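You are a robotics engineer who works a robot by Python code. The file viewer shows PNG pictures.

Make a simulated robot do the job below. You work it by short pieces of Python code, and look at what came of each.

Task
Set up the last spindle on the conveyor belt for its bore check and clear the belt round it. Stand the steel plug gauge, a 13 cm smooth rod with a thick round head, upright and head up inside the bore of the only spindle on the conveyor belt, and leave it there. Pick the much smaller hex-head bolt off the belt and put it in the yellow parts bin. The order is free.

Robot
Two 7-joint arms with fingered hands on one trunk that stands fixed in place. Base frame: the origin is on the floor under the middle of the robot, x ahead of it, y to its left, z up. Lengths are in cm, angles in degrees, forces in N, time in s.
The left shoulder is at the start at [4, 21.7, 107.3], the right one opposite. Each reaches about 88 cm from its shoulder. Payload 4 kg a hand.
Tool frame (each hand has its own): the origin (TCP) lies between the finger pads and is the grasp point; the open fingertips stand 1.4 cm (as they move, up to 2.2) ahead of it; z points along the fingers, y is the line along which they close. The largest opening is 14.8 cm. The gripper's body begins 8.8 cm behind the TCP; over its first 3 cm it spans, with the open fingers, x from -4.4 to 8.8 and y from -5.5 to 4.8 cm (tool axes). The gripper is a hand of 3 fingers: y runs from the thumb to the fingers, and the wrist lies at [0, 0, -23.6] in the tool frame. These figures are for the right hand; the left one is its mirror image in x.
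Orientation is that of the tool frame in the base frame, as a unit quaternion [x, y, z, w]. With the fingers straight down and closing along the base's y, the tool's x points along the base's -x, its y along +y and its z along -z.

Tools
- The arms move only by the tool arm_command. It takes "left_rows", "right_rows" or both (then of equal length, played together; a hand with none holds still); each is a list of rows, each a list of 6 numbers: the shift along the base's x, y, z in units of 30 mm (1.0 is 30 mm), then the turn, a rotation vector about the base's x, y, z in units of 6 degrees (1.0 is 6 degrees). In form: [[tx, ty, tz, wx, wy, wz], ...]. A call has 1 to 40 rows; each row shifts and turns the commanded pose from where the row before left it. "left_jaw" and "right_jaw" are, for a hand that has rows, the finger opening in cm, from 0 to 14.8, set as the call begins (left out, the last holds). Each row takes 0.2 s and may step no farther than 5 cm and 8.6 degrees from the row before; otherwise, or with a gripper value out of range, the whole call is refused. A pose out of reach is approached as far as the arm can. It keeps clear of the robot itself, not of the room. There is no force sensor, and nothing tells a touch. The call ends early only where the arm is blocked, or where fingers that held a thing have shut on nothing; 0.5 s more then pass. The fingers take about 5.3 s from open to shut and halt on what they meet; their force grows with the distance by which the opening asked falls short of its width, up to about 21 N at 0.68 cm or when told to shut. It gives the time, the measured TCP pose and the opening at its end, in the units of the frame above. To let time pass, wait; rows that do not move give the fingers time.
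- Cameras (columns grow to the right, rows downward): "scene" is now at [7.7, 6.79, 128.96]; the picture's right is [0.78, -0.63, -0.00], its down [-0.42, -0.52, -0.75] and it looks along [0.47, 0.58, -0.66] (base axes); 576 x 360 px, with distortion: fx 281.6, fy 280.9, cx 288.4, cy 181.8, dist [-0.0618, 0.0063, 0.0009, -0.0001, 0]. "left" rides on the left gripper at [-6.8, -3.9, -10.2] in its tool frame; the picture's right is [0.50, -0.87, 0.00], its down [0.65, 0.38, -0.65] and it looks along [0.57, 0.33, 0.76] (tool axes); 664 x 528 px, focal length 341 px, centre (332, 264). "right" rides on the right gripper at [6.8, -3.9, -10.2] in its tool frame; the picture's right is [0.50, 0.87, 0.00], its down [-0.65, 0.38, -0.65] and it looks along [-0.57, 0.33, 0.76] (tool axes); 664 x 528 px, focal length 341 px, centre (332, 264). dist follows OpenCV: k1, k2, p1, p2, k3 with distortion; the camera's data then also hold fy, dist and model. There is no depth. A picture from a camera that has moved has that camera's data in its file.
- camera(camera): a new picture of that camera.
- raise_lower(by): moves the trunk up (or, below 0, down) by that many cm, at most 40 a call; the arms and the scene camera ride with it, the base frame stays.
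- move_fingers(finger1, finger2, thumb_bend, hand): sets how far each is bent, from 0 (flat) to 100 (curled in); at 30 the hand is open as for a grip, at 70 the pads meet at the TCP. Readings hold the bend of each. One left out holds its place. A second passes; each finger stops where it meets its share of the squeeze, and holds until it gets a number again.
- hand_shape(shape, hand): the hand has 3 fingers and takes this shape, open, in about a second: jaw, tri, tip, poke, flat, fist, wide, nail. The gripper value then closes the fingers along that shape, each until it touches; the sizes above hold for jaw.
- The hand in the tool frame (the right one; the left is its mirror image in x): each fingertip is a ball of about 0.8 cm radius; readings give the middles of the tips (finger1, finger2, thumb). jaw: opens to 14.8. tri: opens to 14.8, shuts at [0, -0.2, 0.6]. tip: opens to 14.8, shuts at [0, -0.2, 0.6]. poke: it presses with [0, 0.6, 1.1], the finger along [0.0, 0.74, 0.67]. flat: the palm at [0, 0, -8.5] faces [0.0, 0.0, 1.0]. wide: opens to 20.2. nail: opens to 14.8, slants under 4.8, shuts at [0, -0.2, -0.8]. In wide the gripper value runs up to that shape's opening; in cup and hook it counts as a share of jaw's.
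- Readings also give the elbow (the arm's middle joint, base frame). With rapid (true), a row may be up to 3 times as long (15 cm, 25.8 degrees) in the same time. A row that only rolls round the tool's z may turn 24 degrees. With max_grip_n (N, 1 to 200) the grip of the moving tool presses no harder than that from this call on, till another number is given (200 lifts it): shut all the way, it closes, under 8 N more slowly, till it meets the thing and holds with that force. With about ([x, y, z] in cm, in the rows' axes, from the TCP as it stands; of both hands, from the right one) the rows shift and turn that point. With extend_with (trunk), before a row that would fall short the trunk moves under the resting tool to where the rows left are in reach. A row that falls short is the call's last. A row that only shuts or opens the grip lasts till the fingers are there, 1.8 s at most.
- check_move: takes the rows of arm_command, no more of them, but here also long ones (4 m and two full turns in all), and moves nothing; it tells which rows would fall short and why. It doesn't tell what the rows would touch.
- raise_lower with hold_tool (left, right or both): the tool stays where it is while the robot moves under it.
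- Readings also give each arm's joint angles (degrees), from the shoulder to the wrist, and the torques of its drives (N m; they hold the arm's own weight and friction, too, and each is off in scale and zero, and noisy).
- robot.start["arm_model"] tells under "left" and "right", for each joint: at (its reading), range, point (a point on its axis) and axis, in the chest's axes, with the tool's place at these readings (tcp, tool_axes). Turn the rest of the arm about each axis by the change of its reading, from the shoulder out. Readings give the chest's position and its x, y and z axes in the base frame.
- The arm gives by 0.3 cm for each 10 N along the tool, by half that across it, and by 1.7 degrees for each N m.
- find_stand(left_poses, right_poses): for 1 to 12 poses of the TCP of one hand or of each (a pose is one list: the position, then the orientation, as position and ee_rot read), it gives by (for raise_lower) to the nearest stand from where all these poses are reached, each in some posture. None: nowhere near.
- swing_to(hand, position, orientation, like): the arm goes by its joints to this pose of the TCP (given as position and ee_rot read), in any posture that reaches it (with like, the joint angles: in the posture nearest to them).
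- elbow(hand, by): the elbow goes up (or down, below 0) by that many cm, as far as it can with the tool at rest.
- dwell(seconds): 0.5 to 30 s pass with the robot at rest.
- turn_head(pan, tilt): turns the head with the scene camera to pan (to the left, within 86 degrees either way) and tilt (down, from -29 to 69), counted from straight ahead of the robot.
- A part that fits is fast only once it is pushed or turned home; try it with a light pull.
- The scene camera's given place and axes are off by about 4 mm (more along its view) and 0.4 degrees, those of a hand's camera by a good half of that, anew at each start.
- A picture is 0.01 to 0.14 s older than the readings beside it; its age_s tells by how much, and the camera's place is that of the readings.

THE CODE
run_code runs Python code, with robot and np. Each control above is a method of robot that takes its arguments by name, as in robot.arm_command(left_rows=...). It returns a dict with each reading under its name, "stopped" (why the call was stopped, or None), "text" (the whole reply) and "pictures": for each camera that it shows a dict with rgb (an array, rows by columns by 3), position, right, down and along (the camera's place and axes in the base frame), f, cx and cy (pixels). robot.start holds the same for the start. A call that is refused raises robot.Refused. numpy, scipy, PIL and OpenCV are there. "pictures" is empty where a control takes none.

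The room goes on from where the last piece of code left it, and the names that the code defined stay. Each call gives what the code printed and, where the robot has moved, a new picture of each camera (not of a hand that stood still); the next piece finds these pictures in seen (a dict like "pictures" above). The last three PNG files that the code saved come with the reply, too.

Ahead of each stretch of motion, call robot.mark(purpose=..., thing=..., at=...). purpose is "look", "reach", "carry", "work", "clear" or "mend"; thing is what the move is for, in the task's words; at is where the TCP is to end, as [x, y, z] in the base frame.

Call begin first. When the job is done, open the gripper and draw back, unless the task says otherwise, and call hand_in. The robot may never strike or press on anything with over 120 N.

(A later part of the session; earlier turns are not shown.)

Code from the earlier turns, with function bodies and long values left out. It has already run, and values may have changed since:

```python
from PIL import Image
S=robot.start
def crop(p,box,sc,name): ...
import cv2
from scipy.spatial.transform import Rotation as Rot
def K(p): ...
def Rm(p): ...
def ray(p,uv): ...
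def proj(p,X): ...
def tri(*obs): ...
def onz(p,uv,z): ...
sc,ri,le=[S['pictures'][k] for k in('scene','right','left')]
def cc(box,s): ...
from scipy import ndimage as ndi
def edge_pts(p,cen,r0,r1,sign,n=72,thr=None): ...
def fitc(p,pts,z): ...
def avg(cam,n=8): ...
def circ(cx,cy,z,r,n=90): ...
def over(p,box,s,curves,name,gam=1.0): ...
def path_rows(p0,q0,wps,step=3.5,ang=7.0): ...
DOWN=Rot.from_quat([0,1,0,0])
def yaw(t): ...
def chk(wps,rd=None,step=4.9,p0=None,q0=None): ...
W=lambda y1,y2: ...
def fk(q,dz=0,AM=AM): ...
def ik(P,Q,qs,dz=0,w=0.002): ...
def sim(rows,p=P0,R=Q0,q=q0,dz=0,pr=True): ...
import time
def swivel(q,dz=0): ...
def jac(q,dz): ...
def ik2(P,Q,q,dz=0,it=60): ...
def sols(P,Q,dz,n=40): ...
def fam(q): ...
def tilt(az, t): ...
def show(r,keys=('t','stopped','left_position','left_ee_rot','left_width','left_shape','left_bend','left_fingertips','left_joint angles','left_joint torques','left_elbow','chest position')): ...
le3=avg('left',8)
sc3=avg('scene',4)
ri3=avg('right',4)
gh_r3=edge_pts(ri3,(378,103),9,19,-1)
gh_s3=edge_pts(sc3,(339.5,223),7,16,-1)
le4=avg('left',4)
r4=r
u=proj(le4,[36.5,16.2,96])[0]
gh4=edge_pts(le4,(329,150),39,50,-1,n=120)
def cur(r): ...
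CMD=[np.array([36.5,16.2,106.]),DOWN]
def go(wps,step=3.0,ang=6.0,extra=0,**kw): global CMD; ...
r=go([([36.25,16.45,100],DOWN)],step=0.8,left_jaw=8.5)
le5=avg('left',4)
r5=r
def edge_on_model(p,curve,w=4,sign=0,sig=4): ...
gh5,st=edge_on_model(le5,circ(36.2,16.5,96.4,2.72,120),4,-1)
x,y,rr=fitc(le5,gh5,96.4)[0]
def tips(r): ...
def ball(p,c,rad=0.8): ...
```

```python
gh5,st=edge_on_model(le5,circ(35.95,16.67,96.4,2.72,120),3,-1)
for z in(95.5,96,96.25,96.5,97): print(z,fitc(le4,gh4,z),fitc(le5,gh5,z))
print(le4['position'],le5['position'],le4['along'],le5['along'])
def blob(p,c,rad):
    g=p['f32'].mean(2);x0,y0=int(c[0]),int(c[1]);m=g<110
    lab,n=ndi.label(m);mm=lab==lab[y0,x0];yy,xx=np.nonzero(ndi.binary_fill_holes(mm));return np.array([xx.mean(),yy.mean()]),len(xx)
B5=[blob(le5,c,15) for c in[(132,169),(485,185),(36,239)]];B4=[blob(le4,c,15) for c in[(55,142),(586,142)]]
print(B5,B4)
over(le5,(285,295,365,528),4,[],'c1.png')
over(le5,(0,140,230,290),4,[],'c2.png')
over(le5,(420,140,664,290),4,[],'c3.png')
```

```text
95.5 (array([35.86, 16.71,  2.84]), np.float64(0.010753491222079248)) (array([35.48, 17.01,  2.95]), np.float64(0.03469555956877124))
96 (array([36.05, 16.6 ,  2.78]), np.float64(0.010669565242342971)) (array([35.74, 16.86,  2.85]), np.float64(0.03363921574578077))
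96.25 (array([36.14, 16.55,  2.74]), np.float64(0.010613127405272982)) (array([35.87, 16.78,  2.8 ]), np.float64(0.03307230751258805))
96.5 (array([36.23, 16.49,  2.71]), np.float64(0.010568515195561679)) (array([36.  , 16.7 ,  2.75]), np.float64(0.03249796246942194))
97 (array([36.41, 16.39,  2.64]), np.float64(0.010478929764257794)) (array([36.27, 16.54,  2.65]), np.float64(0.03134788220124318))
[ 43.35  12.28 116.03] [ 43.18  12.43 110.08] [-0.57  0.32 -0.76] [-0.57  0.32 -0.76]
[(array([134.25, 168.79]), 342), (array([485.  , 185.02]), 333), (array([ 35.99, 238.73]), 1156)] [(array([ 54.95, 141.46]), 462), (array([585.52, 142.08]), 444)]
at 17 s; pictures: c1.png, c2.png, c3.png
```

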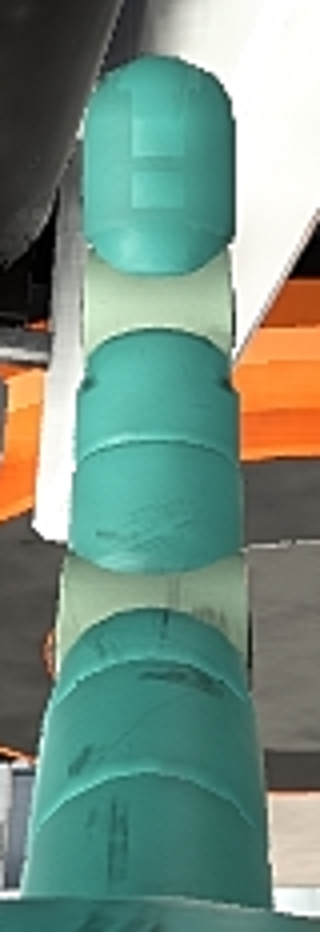

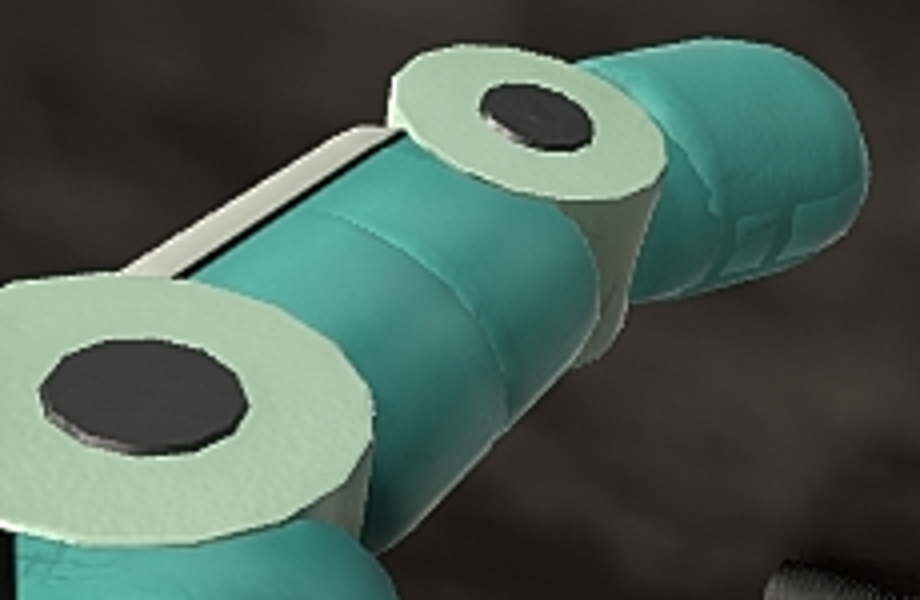

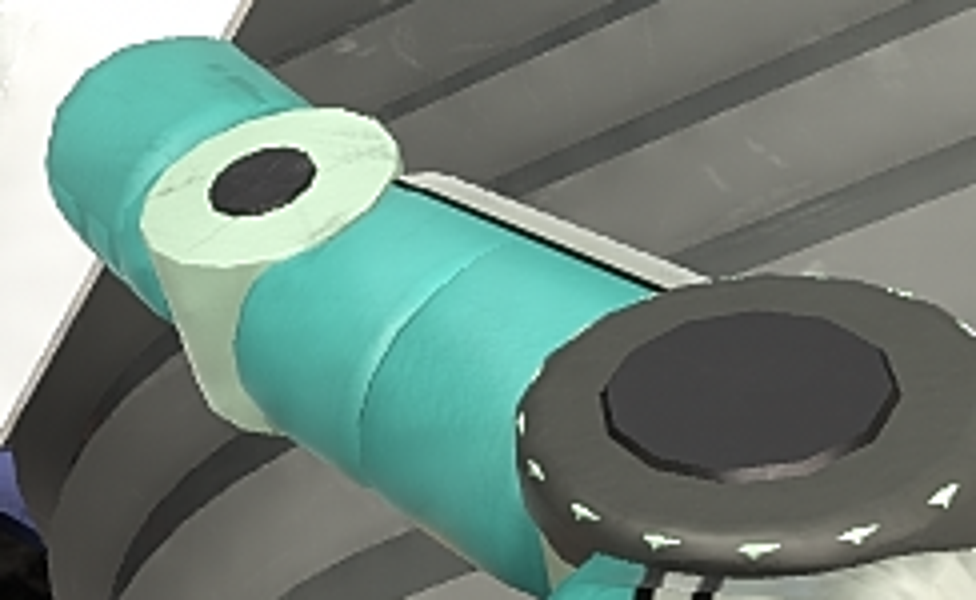

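```python
robot.mark(purpose="reach",thing="steel plug gauge",at=[36.0,16.4,95.9])
r=go([([36.0,16.4,95.9],DOWN)],step=1.1);show(r)
le6=avg('left',4);r6=r;sc6=avg('scene',4);ri6=avg('right',4)
over(le6,(140,110,520,380),3,[ball(le6,t) for t in tips(r)],'c1.png',0.7)
over(sc6,(295,190,395,270),10,[],'c2.png',0.7)
over(ri6,(330,60,430,150),10,[],'c3.png',0.7)
```

```text
t 18.6
stopped None
left_position [35.92, 16.41, 95.9]
left_ee_rot [-0.001, 1.0, -0.002, -0.002]
left_width 8.55
left_shape jaw
left_bend [47.0, 47.0, 47.0]
left_fingertips [[-4.31, 2.59, 0.6], [4.28, 2.5, 0.57], [0.04, -5.13, 0.59]]
left_joint angles [75.6, 42.0, -95.3, 129.6, -140.0, 103.0, -33.3]
left_joint torques [13.08, 1.51, 5.43, 1.64, -0.07, -0.18, 0.04]
left_elbow [32.29, 43.71, 122.67]
chest position [0.48, 0.14, 130.27]
at 19 s; pictures: scene, left, c1.png, c2.png, c3.png
```

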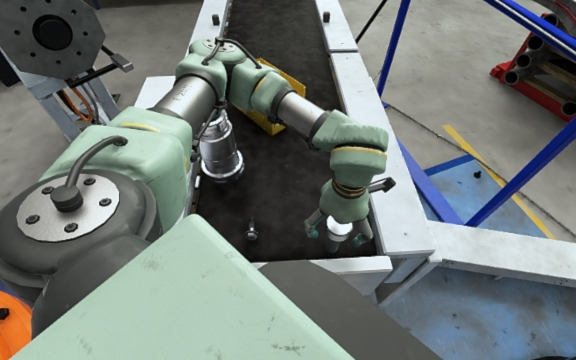

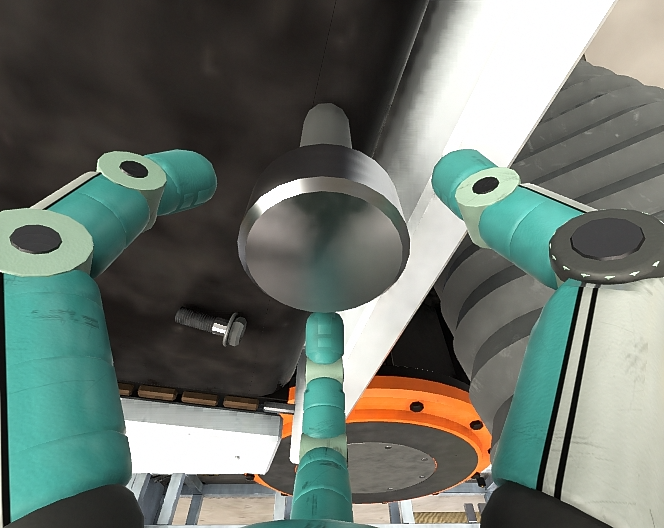

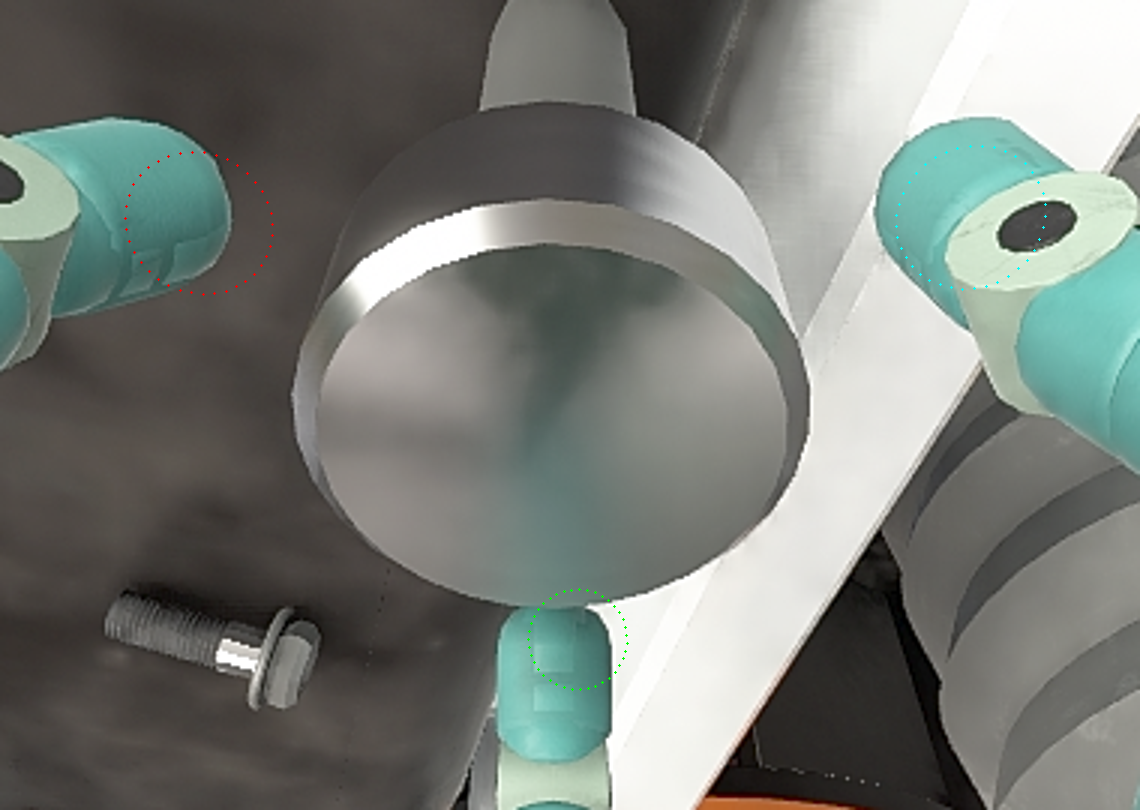

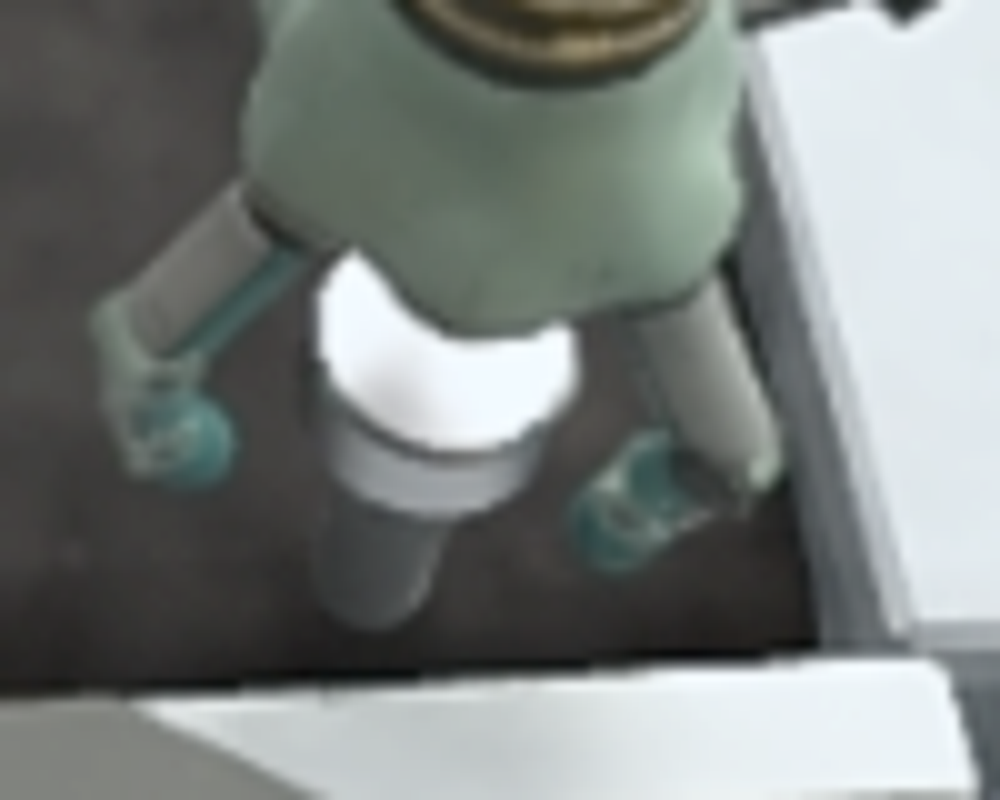

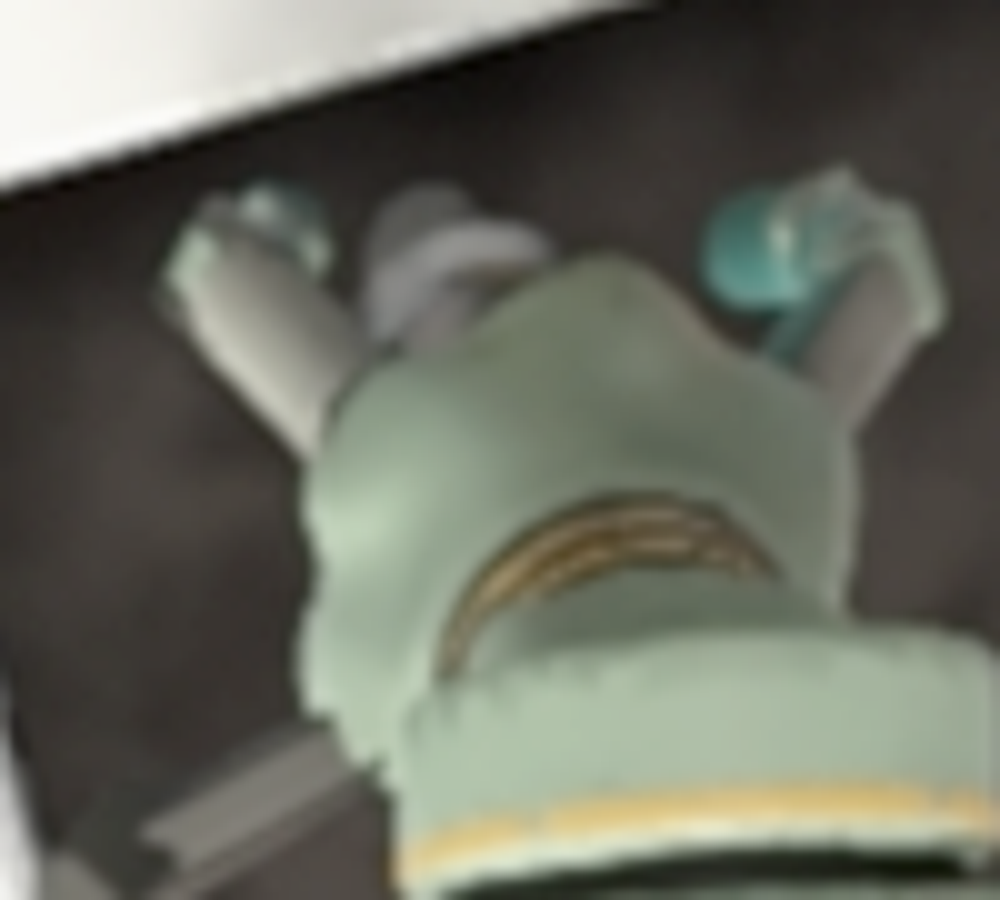

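```python
offs=[];Rs=[]
for p,rr_ in[(le,S),(le4,r4),(le5,r5),(le6,r6)]:
    P,R=cur(rr_);offs.append(R.inv().apply(p['position']-P));Rs.append(Rm(p)@R.as_matrix())
print(np.array(offs));Rct=np.mean(Rs,0);print(Rct.round(4).tolist())
def toolcam(p,off=(-6.8,-3.9,-10.2),cal=True):
    """the picture in a frame with the TCP at 0 and base-like axes (hand straight down)"""
    q=dict(p);M=Rct@DOWN.as_matrix().T;pos=DOWN.apply(off)
    if cal:
        pos=pos+0.22*M[0]+0.3*M[2];M=Rot.from_rotvec(M[1]*0.43,degrees=True).apply(M)
    q['position']=pos;q['right'],q['down'],q['along']=M;return q
t6=toolcam(le6)
d6=cc((140,110),3)
pts=np.array([d6(*v) for v in[(552,244),(317,420),(788,420),(552,606),(385,295),(720,295),(390,560),(715,560)]])
for z in(0.2,0.5,0.8,1.1): print(z,fitc(t6,pts,z))
x,y,rr=fitc(t6,pts,0.6)[0]
gh6,st=edge_on_model(t6,circ(x,y,.6,rr,120),2,0)
gh5b,st5=edge_on_model(le5,circ(36.0,16.7,96.5,2.73,120),2,-1)
for z in(0.2,0.4,0.6,0.8,1.0): print(z,fitc(t6,gh6,z),fitc(toolcam(le5),gh5b,z-4.05)[0],fitc(toolcam(le4),gh4,z-10.1)[0])
TP=DOWN.apply(r6['left_fingertips'])
over(t6,(140,90,520,380),3,[circ(x,y,.6,rr),circ(x,y,.3,rr+.3),circ(x,y,-2.4,rr+.3),circ(x,y,-12.4,1.5)]+[ball(t6,t) for t in TP],'c1.png',0.7)
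```

```text
[[ -6.76  -3.98 -10.13]
 [ -6.8   -4.01 -10.04]
 [ -6.76  -3.95 -10.19]
 [ -7.    -4.02 -10.16]]
[[0.4999, -0.8661, 0.0014], [0.6559, 0.3775, -0.6537], [0.5656, 0.3277, 0.7568]]
0.2 (array([-0.53,  0.33,  2.92]), np.float64(0.01216036031439427))
0.5 (array([-0.32,  0.19,  2.83]), np.float64(0.011904435094759913))
0.8 (array([-0.1 ,  0.06,  2.74]), np.float64(0.01164467687143289))
1.1 (array([ 0.12, -0.07,  2.65]), np.float64(0.011380761461072808))
0.2 (array([-0.53,  0.34,  2.92]), np.float64(0.008342544048661082)) [-0.74  0.33  2.81] [-0.72  0.26  2.75]
0.4 (array([-0.39,  0.25,  2.86]), np.float64(0.008178337400866376)) [-0.64  0.27  2.77] [-0.65  0.22  2.73]
0.6 (array([-0.24,  0.16,  2.8 ]), np.float64(0.008014285632915064)) [-0.53  0.21  2.73] [-0.58  0.18  2.7 ]
0.8 (array([-0.1 ,  0.08,  2.74]), np.float64(0.00785038103674407)) [-0.43  0.14  2.69] [-0.51  0.14  2.67]
1.0 (array([ 0.05, -0.01,  2.68]), np.float64(0.007686614619643262)) [-0.32  0.08  2.65] [-0.43  0.09  2.64]
at 19 s; pictures: c1.png
```

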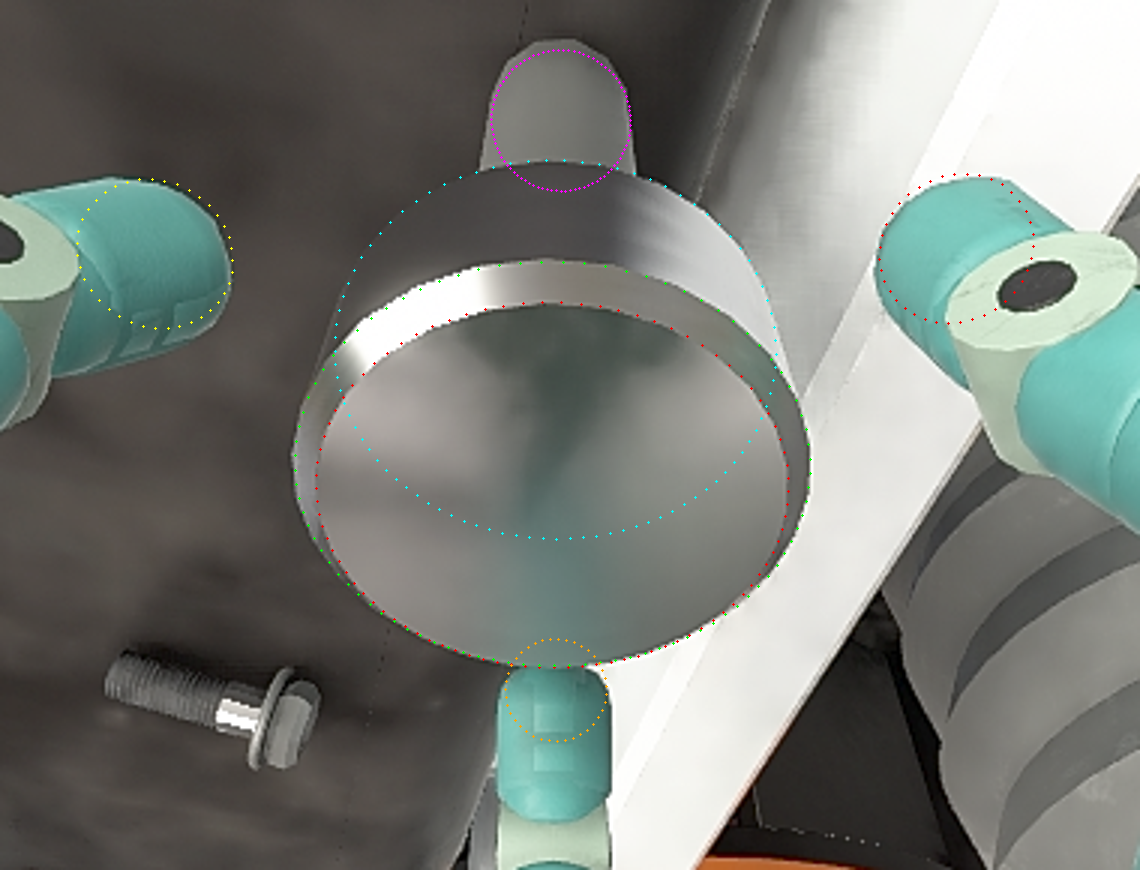

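```python
s6=cc((295,190),10);rr6=cc((330,60),10)
Pc=np.array([36.0,16.4,95.9]);TPw=Pc+TP
bs=np.array([s6(190,443),s6(615,527)])-proj(sc6,TPw[1:]);br=np.array([rr6(757,250),rr6(277,240)])-proj(ri6,TPw[1:]);print(bs,br)
def cen_px(p,pts,z):
    x,y,_=fitc(p,pts,z)[0];return proj(p,[x,y,z])[0]
# image shift between the earlier and present still pictures
def shift(p,q,box):
    A=p['f32'].mean(2)[box[1]:box[3],box[0]:box[2]].astype(np.float32);B=q['f32'].mean(2)[box[1]:box[3],box[0]:box[2]].astype(np.float32)
    M=np.eye(2,3,dtype=np.float32);return cv2.findTransformECC(A,B,M,cv2.MOTION_TRANSLATION)[1][:,2]
ds=shift(sc3,sc6,(370,245,450,300));dr=shift(ri3,ri6,(240,40,330,120));print(ds,dr)
us=cen_px(sc3,gh_s3,96.7)+ds-bs.mean(0);ur=cen_px(ri3,gh_r3,96.7)+dr-br.mean(0)
w6=dict(t6);w6['position']=t6['position']+Pc;ul=cen_px(t6,gh6,1.0)
print(tri((sc6,us),(w6,ul)),tri((ri6,ur),(w6,ul)),tri((sc6,us),(ri6,ur),(w6,ul)))
```

```text
[[-1.48  4.  ]
 [ 0.32  4.11]] [[ 0.76  0.25]
 [-0.45  0.08]]
[-0.1   0.12] [-0.03  0.01]
(array([36.35, 16.16, 97.32]), array([0.03, 0.03])) (array([36.42, 16.08, 97.42]), array([0.07, 0.07])) (array([36.38, 16.12, 97.33]), array([0.04, 0.09, 0.07]))
at 19 s; pictures: none, as the robot has not moved
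```

```python
robot.mark(purpose="reach",thing="steel plug gauge",at=[36.3,16.22,96.6])
r=go([([36.3,16.22,96.6],DOWN)],step=1.0,extra=6,left_jaw=0);show(r)
le7=avg('left',4);r7=r;t7=toolcam(le7)
over(t7,(140,70,520,380),3,[ball(t7,t) for t in DOWN.apply(r['left_fingertips'])],'c1.png',0.7)
```

```text
t 20.6
stopped None
left_position [36.45, 16.26, 96.55]
left_ee_rot [-0.001, 1.0, -0.002, -0.002]
left_width 5.27
left_shape jaw
left_bend [56.0, 56.0, 56.0]
left_fingertips [[-2.8, 1.71, 0.48], [2.91, 1.69, 0.56], [-0.01, -3.39, 0.62]]
left_joint angles [76.5, 41.9, -94.7, 129.2, -138.8, 103.3, -33.9]
left_joint torques [14.09, 1.56, 6.03, 1.18, -0.15, 0.02, 0.01]
left_elbow [32.15, 43.61, 123.26]
chest position [0.48, 0.12, 130.27]
at 21 s; pictures: scene, left, c1.png
```

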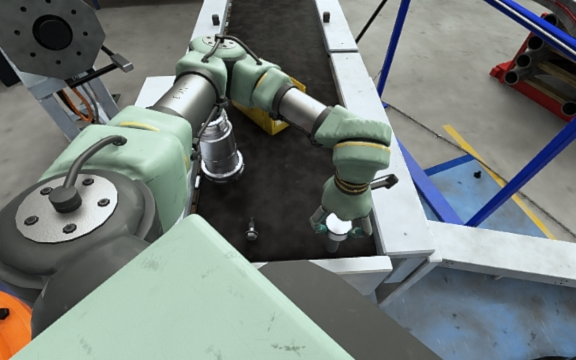

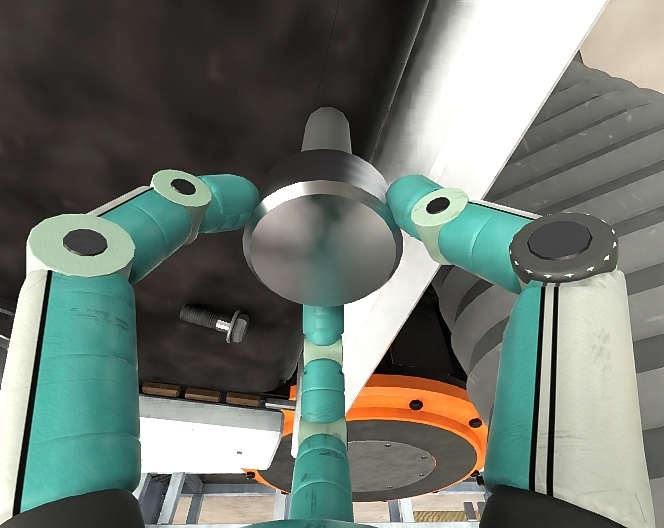

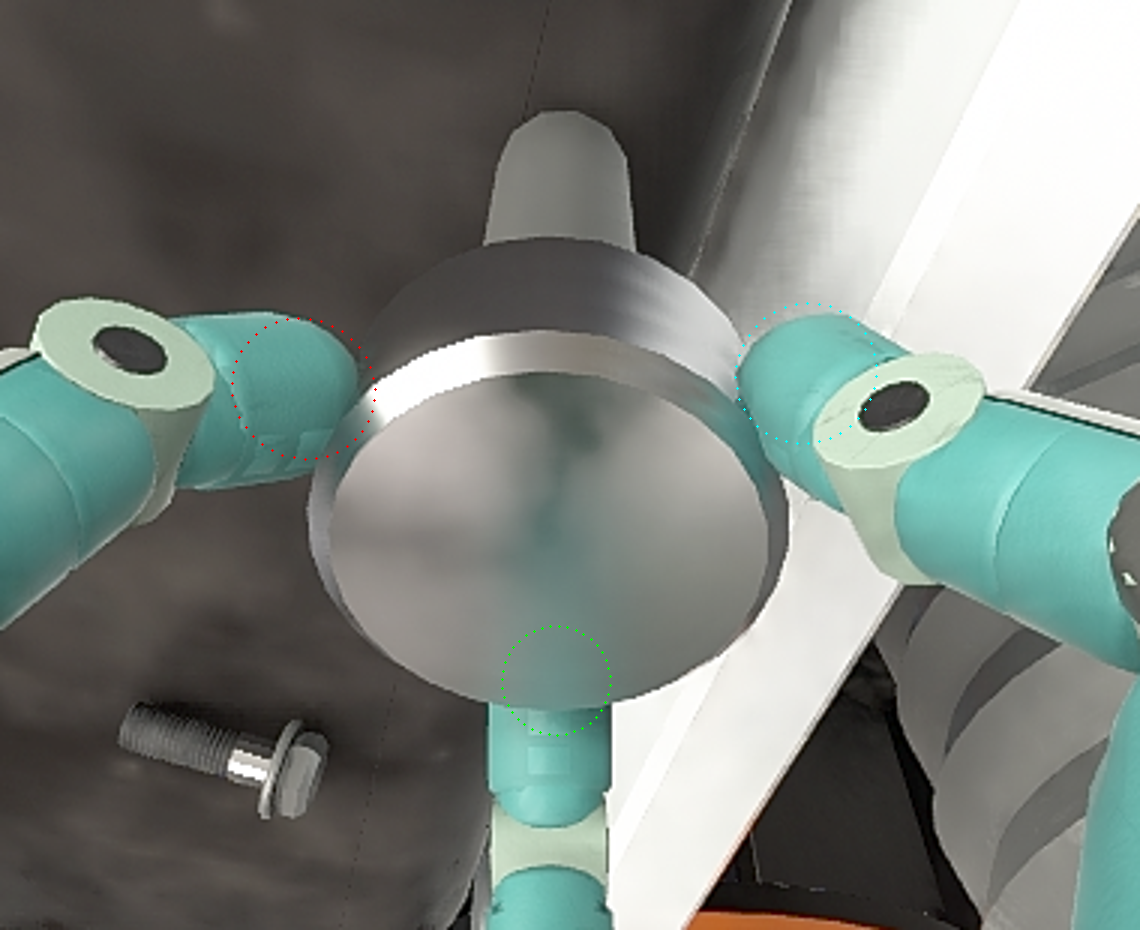

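```python
robot.mark(purpose="carry",thing="steel plug gauge",at=[35.2,56.0,106.5])
r=go([([36.3,16.22,97.6],DOWN),([36.3,16.4,98.6],DOWN),([36.3,17.2,100.6],DOWN)],step=0.8);show(r)
le8=avg('left',4);r8=r;t8=toolcam(le8)
d7=cc((140,70),3)
pts=np.array([d7(*v) for v in[(548,372),(330,535),(768,535),(548,709)]]);x,y,rr=fitc(t7,pts,0.6)[0]
for t in(t7,t8):
    g_,st=edge_on_model(t,circ(x,y,.6,rr,120),3,0)
    for z in(0.4,0.6,0.8): print(z,fitc(t,g_,z))
```

```text
t 22.8
stopped None
left_position [36.24, 17.17, 100.66]
left_ee_rot [-0.001, 1.0, -0.002, -0.002]
left_width 5.27
left_shape jaw
left_bend [56.0, 56.0, 56.0]
left_fingertips [[-2.8, 1.71, 0.48], [2.91, 1.69, 0.56], [-0.01, -3.39, 0.62]]
left_joint angles [81.4, 43.8, -92.3, 132.0, -134.0, 106.5, -35.2]
left_joint torques [16.04, 0.09, 7.86, 1.51, 0.06, -0.02, 0.06]
left_elbow [32.08, 44.97, 125.87]
chest position [0.48, 0.17, 130.32]
0.4 (array([-0.25,  0.22,  2.64]), np.float64(0.00850096564569447))
0.6 (array([-0.11,  0.13,  2.58]), np.float64(0.008335247941534396))
0.8 (array([0.03, 0.04, 2.53]), np.float64(0.008169551691314725))
0.4 (array([-0.22,  0.2 ,  2.63]), np.float64(0.009438675958419518))
0.6 (array([-0.08,  0.11,  2.58]), np.float64(0.009346005917201694))
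0.8 (array([0.06, 0.02, 2.52]), np.float64(0.009252445802331977))
at 23 s; pictures: scene, left
```

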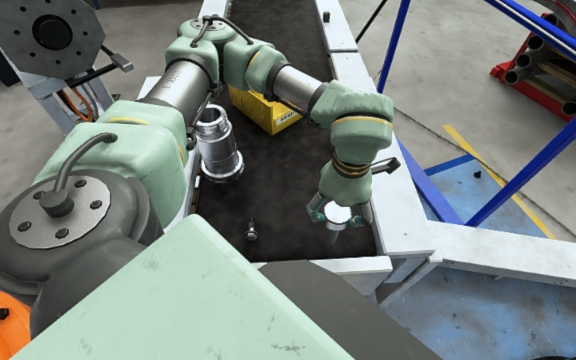

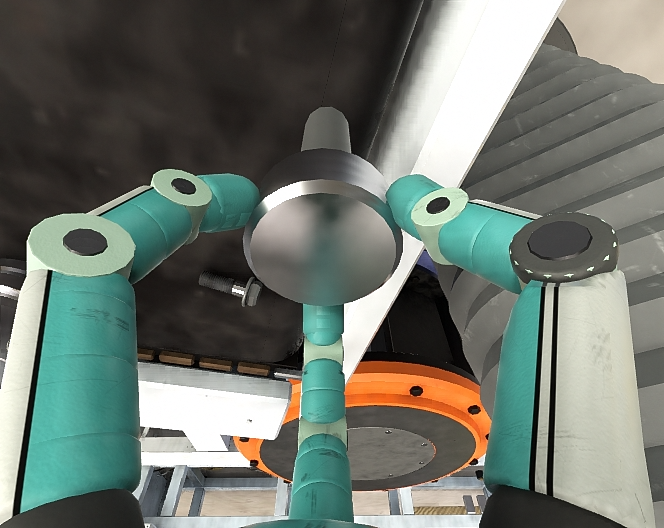

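```python
from scipy.spatial.transform import Slerp
def smooth_rows(wps,vmax=2.5,amax=5.0,sig=3.0,ramp=3):
    P=np.array([CMD[0]]+[w[0] for w in wps],float);Q=Rot.concatenate([CMD[1]]+[w[1] for w in wps])
    L=[max(np.linalg.norm(P[i+1]-P[i]),np.degrees((Q[i+1]*Q[i].inv()).magnitude())*vmax/amax,1e-3) for i in range(len(P)-1)]
    s=np.r_[0,np.cumsum(L)];N=int(s[-1]/0.05)+2;ss=np.linspace(0,s[-1],N)
    X=np.array([np.interp(ss,s,P[:,k]) for k in range(3)]).T
    X=np.vstack([2*X[0]-X[:0:-1],X,2*X[-1]-X[-2::-1]]);X=ndi.gaussian_filter1d(X,min(sig/0.05,N/4.1),axis=0)[N-1:2*N-1]
    n=int(np.ceil(s[-1]/vmax))+ramp;i=np.arange(n);v=np.minimum(1,np.minimum(i+1,n-i)/(ramp+1));u=np.r_[0,np.cumsum(v)]/v.sum()*s[-1];u[-1]=s[-1]
    XP=np.array([np.interp(u,ss,X[:,k]) for k in range(3)]).T;QQ=Slerp(s,Q)(u)
    return [[float(x) for x in np.r_[(XP[k+1]-XP[k])/3,(QQ[k+1]*QQ[k].inv()).as_rotvec(degrees=True)/6]] for k in range(n)],XP,QQ
def flow(wps,vmax=2.5,amax=5.0,sig=3.0,ramp=3,**kw):
    global CMD
    rows,XP,QQ=smooth_rows(wps,vmax,amax,sig,ramp)
    t=robot.check_move(left_rows=rows)['text']
    if 'every row is in reach' not in t: raise RuntimeError(t)
    r=robot.arm_command(left_rows=rows,**kw);CMD=[XP[-1],QQ[-1]]
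    if r['stopped']: print('STOPPED',r['text'])
    return r
wps=[([36.3,21,107],DOWN),([36,40,119.5],DOWN),([35.2,56.0,119.5],DOWN)]
print(smooth_rows(wps,2.2)[1])
r=flow(wps,2.2);show(r)
le9=avg('left',4);r9=r;t9=toolcam(le9)
```

```text
[[ 36.3   17.2  100.6 ]
 [ 36.3   17.47 101.05]
 [ 36.3   18.01 101.95]
 [ 36.3   18.84 103.28]
 [ 36.29  20.01 104.99]
 [ 36.28  21.33 106.56]
 [ 36.27  22.82 107.96]
 [ 36.24  24.47 109.22]
 [ 36.22  26.19 110.41]
 [ 36.19  27.94 111.57]
 [ 36.16  29.7  112.72]
 [ 36.13  31.45 113.88]
 [ 36.11  33.21 115.03]
 [ 36.08  34.96 116.17]
 [ 36.05  36.74 117.27]
 [ 36.01  38.55 118.22]
 [ 35.95  40.44 118.91]
 [ 35.87  42.42 119.3 ]
 [ 35.77  44.48 119.45]
 [ 35.67  46.56 119.49]
 [ 35.57  48.66 119.5 ]
 [ 35.46  50.76 119.5 ]
 [ 35.36  52.85 119.5 ]
 [ 35.28  54.43 119.5 ]
 [ 35.23  55.48 119.5 ]
 [ 35.2   56.   119.5 ]]
STOPPED t: 24.3
left_position: [36.07, 21.5, 106.85]
left_ee_rot: [-0.001, 1.0, -0.002, -0.002]
left_width: 0.92
left_shape: jaw
left_bend: [65.0, 65.0, 68.0]
left_fingertips: [[-1.47, 0.86, 0.65], [1.48, 0.97, 0.64], [-0.01, -1.51, 0.72]]
left_joint angles: [89.5, 51.8, -88.9, 134.1, -125.3, 110.2, -43.3]
left_joint torques: [12.84, 0.05, 5.53, -0.8, 0.0, -0.02, -0.04]
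left_elbow: [29.15, 48.53, 129.95]
right_position: [31.17, 2.93, 155.18]
right_ee_rot: [0.001, 1.0, 0.0, -0.002]
right_width: 14.79
right_shape: jaw
right_bend: [30.0, 30.0, 30.0]
right_fingertips: [[7.04, 4.08, 0.58], [-7.09, 4.09, 0.59], [-0.02, -8.18, 0.55]]
right_joint angles: [158.0, -2.3, -106.7, 52.0, -94.2, 160.7, 80.0]
right_joint torques: [9.41, 5.84, 1.22, -4.08, 0.16, 0.13, 0.06]
right_elbow: [18.17, -17.29, 164.08]
left joints allow a turn about the tool's z of: [140.0, -250.0]
trunk travel left (down, up): [-47.3, 3.3]
chest position: [0.43, 0.32, 130.3]
chest axes: [[1.0, 0.0, -0.0034], [0.0, 1.0, -0.0019], [0.0034, 0.0019, 1.0]]
head pan, tilt: [42.0, 54.0]
stopped in row 6 (left hand): the held thing left the tool; the commanded pose is now the measured one
t 24.3
stopped stopped in row 6 (left hand): the held thing left the tool; the commanded pose is now the measured one
left_position [36.07, 21.5, 106.85]
left_ee_rot [-0.001, 1.0, -0.002, -0.002]
left_width 0.92
left_shape jaw
left_bend [65.0, 65.0, 68.0]
left_fingertips [[-1.47, 0.86, 0.65], [1.48, 0.97, 0.64], [-0.01, -1.51, 0.72]]
left_joint angles [89.5, 51.8, -88.9, 134.1, -125.3, 110.2, -43.3]
left_joint torques [12.84, 0.05, 5.53, -0.8, 0.0, -0.02, -0.04]
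left_elbow [29.15, 48.53, 129.95]
chest position [0.43, 0.32, 130.3]
at 26 s; pictures: scene, left
```

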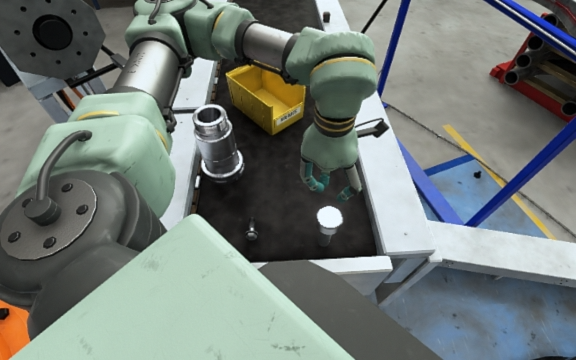

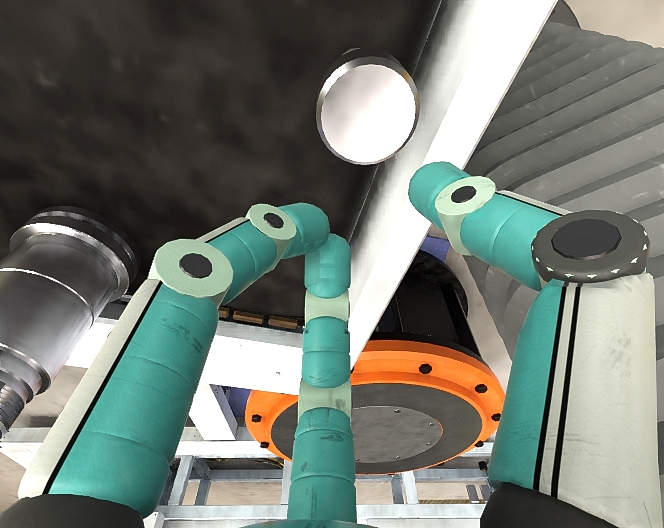

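```python
r=robot.camera(camera='left');print(r['text']);pa=r['pictures']['left']
time.sleep(1)
r=robot.camera(camera='left');pb=r['pictures']['left']
print(np.abs(pa['rgb'][40:170,310:425].astype(float)-pb['rgb'][40:170,310:425]).mean(),np.abs(le9['rgb'][40:170,310:425].astype(float)-pb['rgb'][40:170,310:425]).mean())
Image.fromarray(pb['rgb']).save('c1.png')
sc9=avg('scene',4);ri9=avg('right',4)
over(sc9,(280,150,390,270),8,[],'c2.png',0.7)
Image.fromarray(np.hstack([le7['rgb'][90:320,190:460],le8['rgb'][90:320,190:460]])).resize((540*3,230*3),Image.BICUBIC).save('c3.png')
```

```text
taken
2.0194648829431436 4.272352285395764
at 27 s; pictures: c1.png, c2.png, c3.png
```

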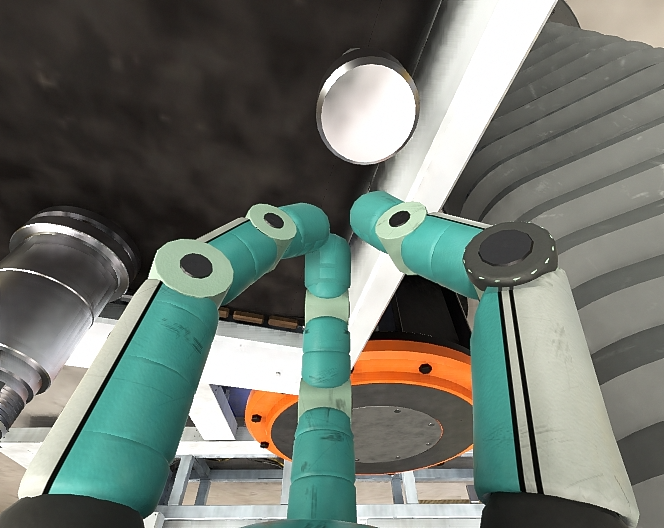

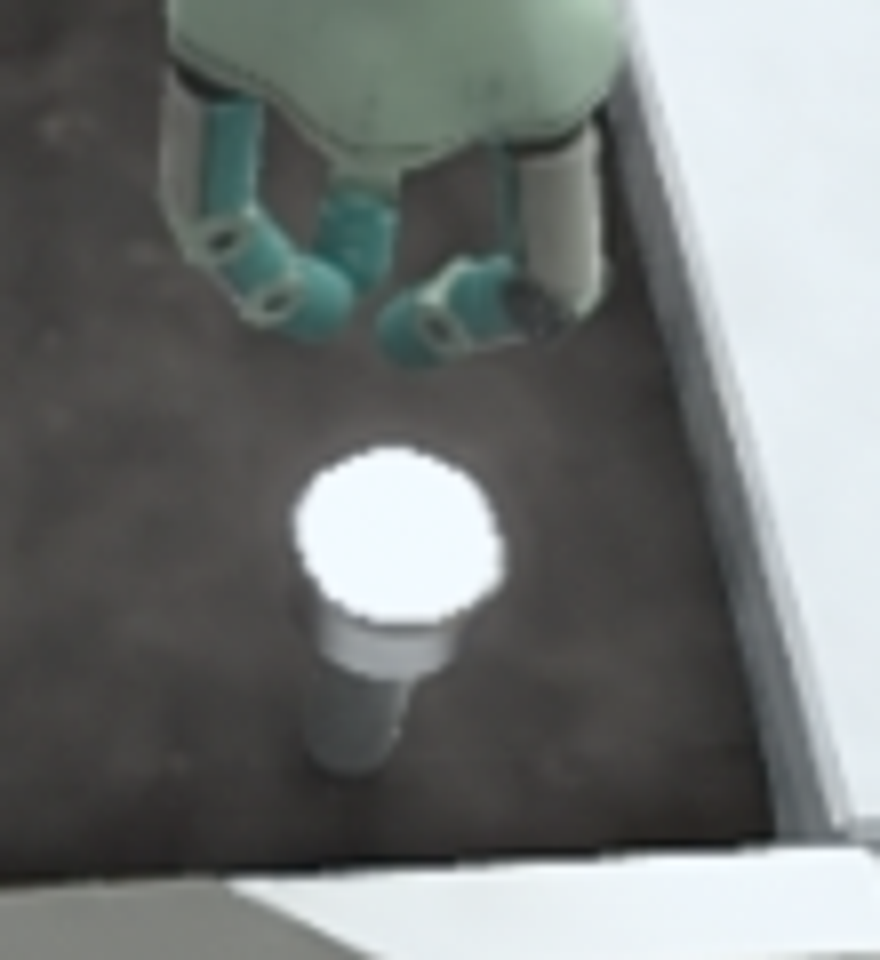

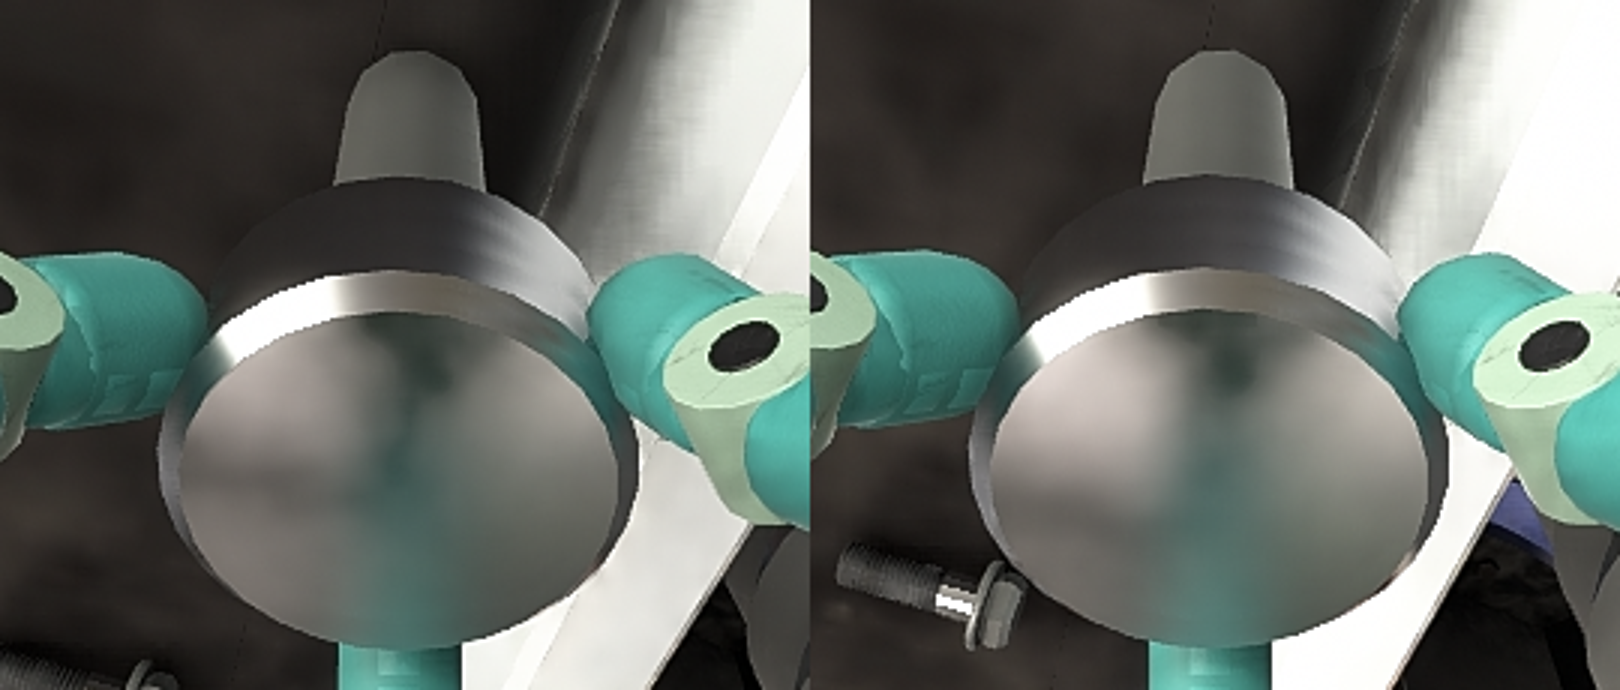

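```python
le10=avg('left',4);r=robot.camera(camera='left');print({k:v for k,v in r.items() if k!='pictures'})
Image.fromarray(np.hstack([le9['rgb'],le10['rgb']])).save('c1.png')
def worldcam(p,P,R=DOWN):
    t=toolcam(p);A=R*DOWN.inv();t['position']=np.array(P)+A.apply(t['position'])
    for k in('right','down','along'): t[k]=A.apply(t[k])
    return t
print(le10['position']-DOWN.apply([-6.8,-3.95,-10.17]),cur(r9)[0])
w10=worldcam(le10,cur(r9)[0])
g10=edge_pts(le10,(369,112),42,54,-1,n=120);x,y,rr=fitc(w10,g10,97.3)[0]
g10,_=edge_on_model(w10,circ(x,y,97.3,rr,120),2,-1)
for z in(97,97.3,97.6): print(z,fitc(w10,g10,z),fitc(worldcam(le4,[36.5,16.22,106]),gh4,z)[0])
over(w10,(300,30,440,180),6,[circ(x,y,97.3,rr),circ(x,y,84.3,1.4)],'c2.png',0.7)
x,y,rr=0.03,0.04,2.53
L=[np.array([[x+2.8*np.cos(np.radians(az)),y+2.8*np.sin(np.radians(az)),0.8-d] for d in np.arange(0.5,3,0.5)]) for az in(30,-90)]
over(t7,(190,90,460,320),4,[circ(x,y,.8,rr),circ(x,y,.53,2.8),circ(x,y,-1.9,2.8),circ(x,y,-12.0,1.4)]+L,'c3.png',0.6)
```

```text
{'stopped': None, 'text': 'taken', 'taken': ''}
[ 36.03  21.54 106.75] [ 36.07  21.5  106.85]
97 (array([36.13, 18.81,  2.63]), np.float64(0.01023357092927446)) [36.1  16.29  2.63]
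97.3 (array([36.22, 18.79,  2.59]), np.float64(0.010068796220292775)) [36.21 16.23  2.59]
97.6 (array([36.32, 18.77,  2.55]), np.float64(0.009904163765616092)) [36.32 16.16  2.55]
at 27 s; pictures: c1.png, c2.png, c3.png
```

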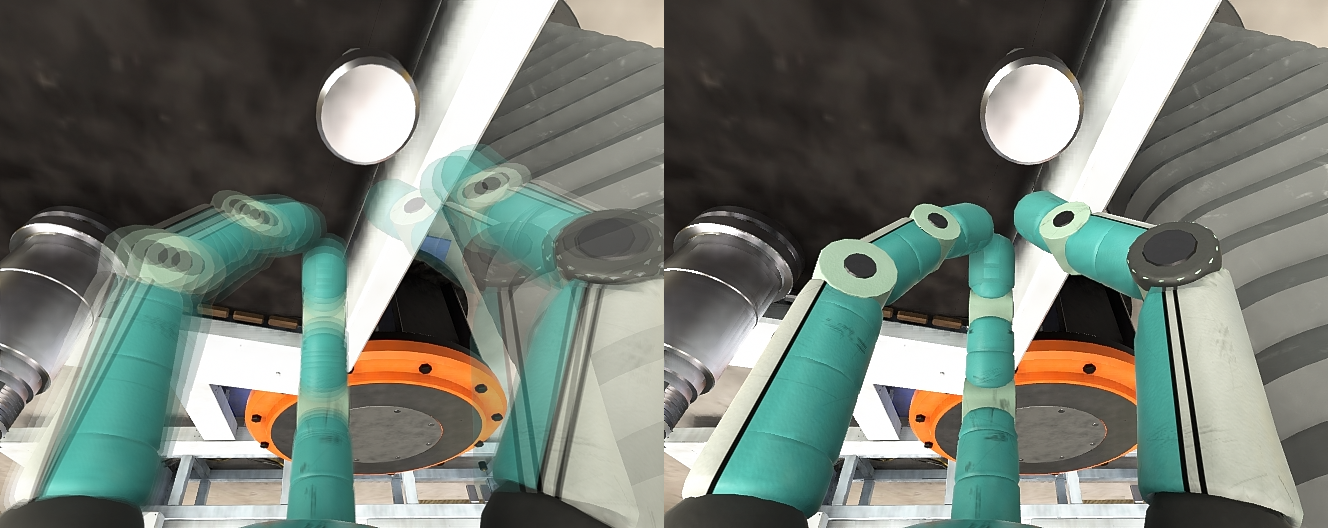

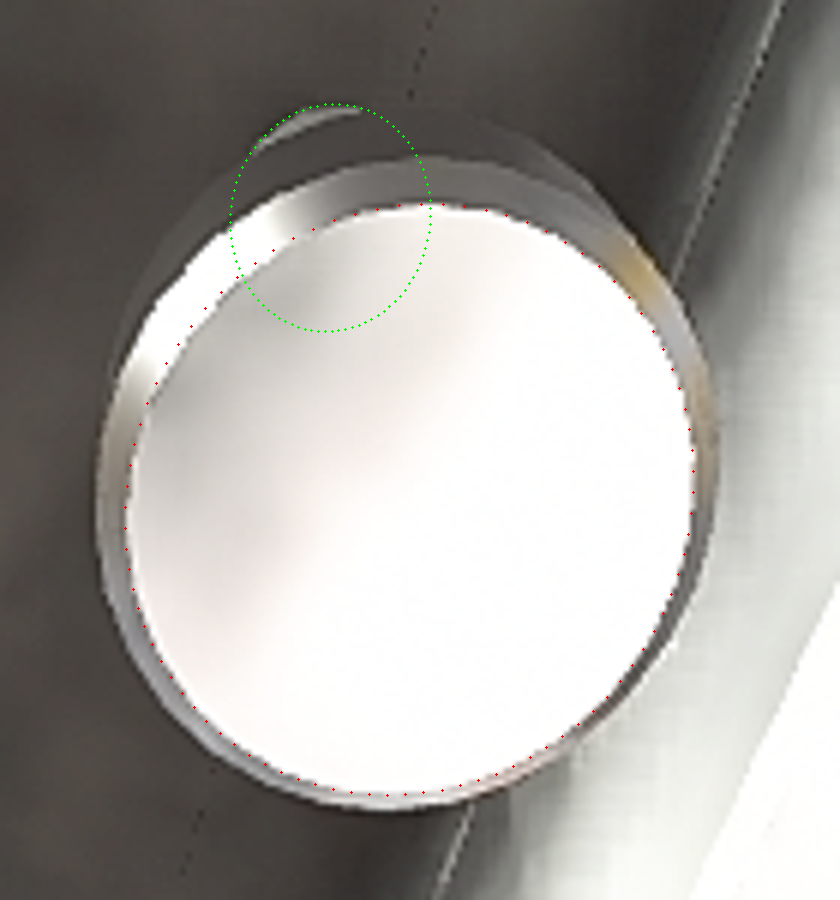

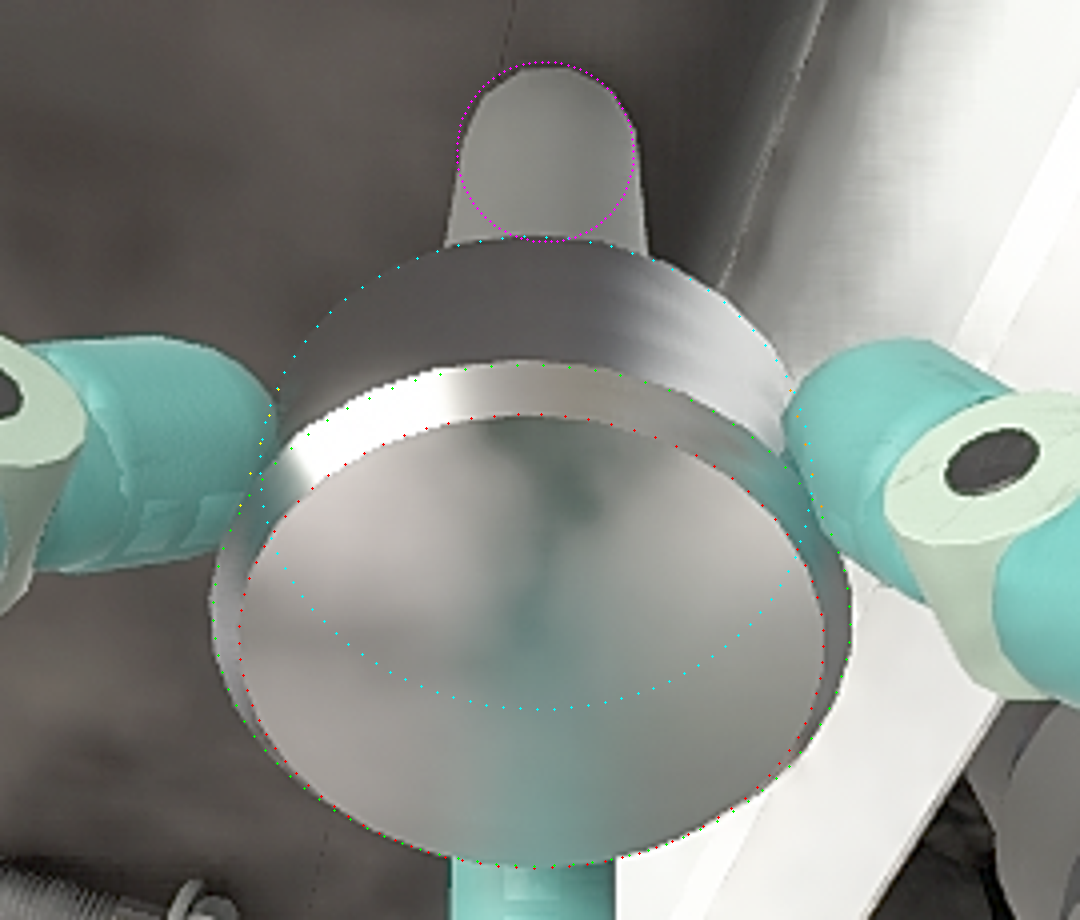

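```python
def finger_pt(t,uv,az,off):
    e=np.array([np.cos(np.radians(az)),np.sin(np.radians(az)),0]);n=np.array([-e[1],e[0],0]);n*=np.sign(n@t['position'])
    o,d=ray(t,uv);X=o+d*(off-o@n)/(d@n);return np.array([X@e,X[2]])
t10=toolcam(le10)
for nm,p,L_,R_ in[('open',le4,[(55,142),(22,239)],[(586,142),(612,238)]),('8.5',le5,[(132,169),(36,239)],[(485,185),(607,238)]),('5.27',le7,[(183,186),(85,242)],[(438,205),(559,240)]),('shut',le10,[(274,220),(195,265)],[(400,218),(511,244)])]:
    t=toolcam(p)
    print(nm,'finger D,M',[finger_pt(t,u,30,o) for u,o in zip(L_,(0.95,1.0))],'thumb D,M',[finger_pt(t,u,-90,o) for u,o in zip(R_,(0.95,1.05))])
```

```text
open finger D,M [array([7.59, 2.21]), array([6.47, 5.22])] thumb D,M [array([7.64, 2.16]), array([6.48, 5.23])]
8.5 finger D,M [array([6.03, 1.94]), array([6.32, 5.12])] thumb D,M [array([5.35, 2.08]), array([6.42, 5.19])]
5.27 finger D,M [array([4.85, 1.7 ]), array([5.7, 4.8])] thumb D,M [array([4.12, 2.04]), array([5.81, 4.84])]
shut finger D,M [array([2.25, 1.37]), array([3.75, 4.33])] thumb D,M [array([3.06, 1.86]), array([5.08, 4.49])]
at 27 s; pictures: none, as the robot has not moved
```

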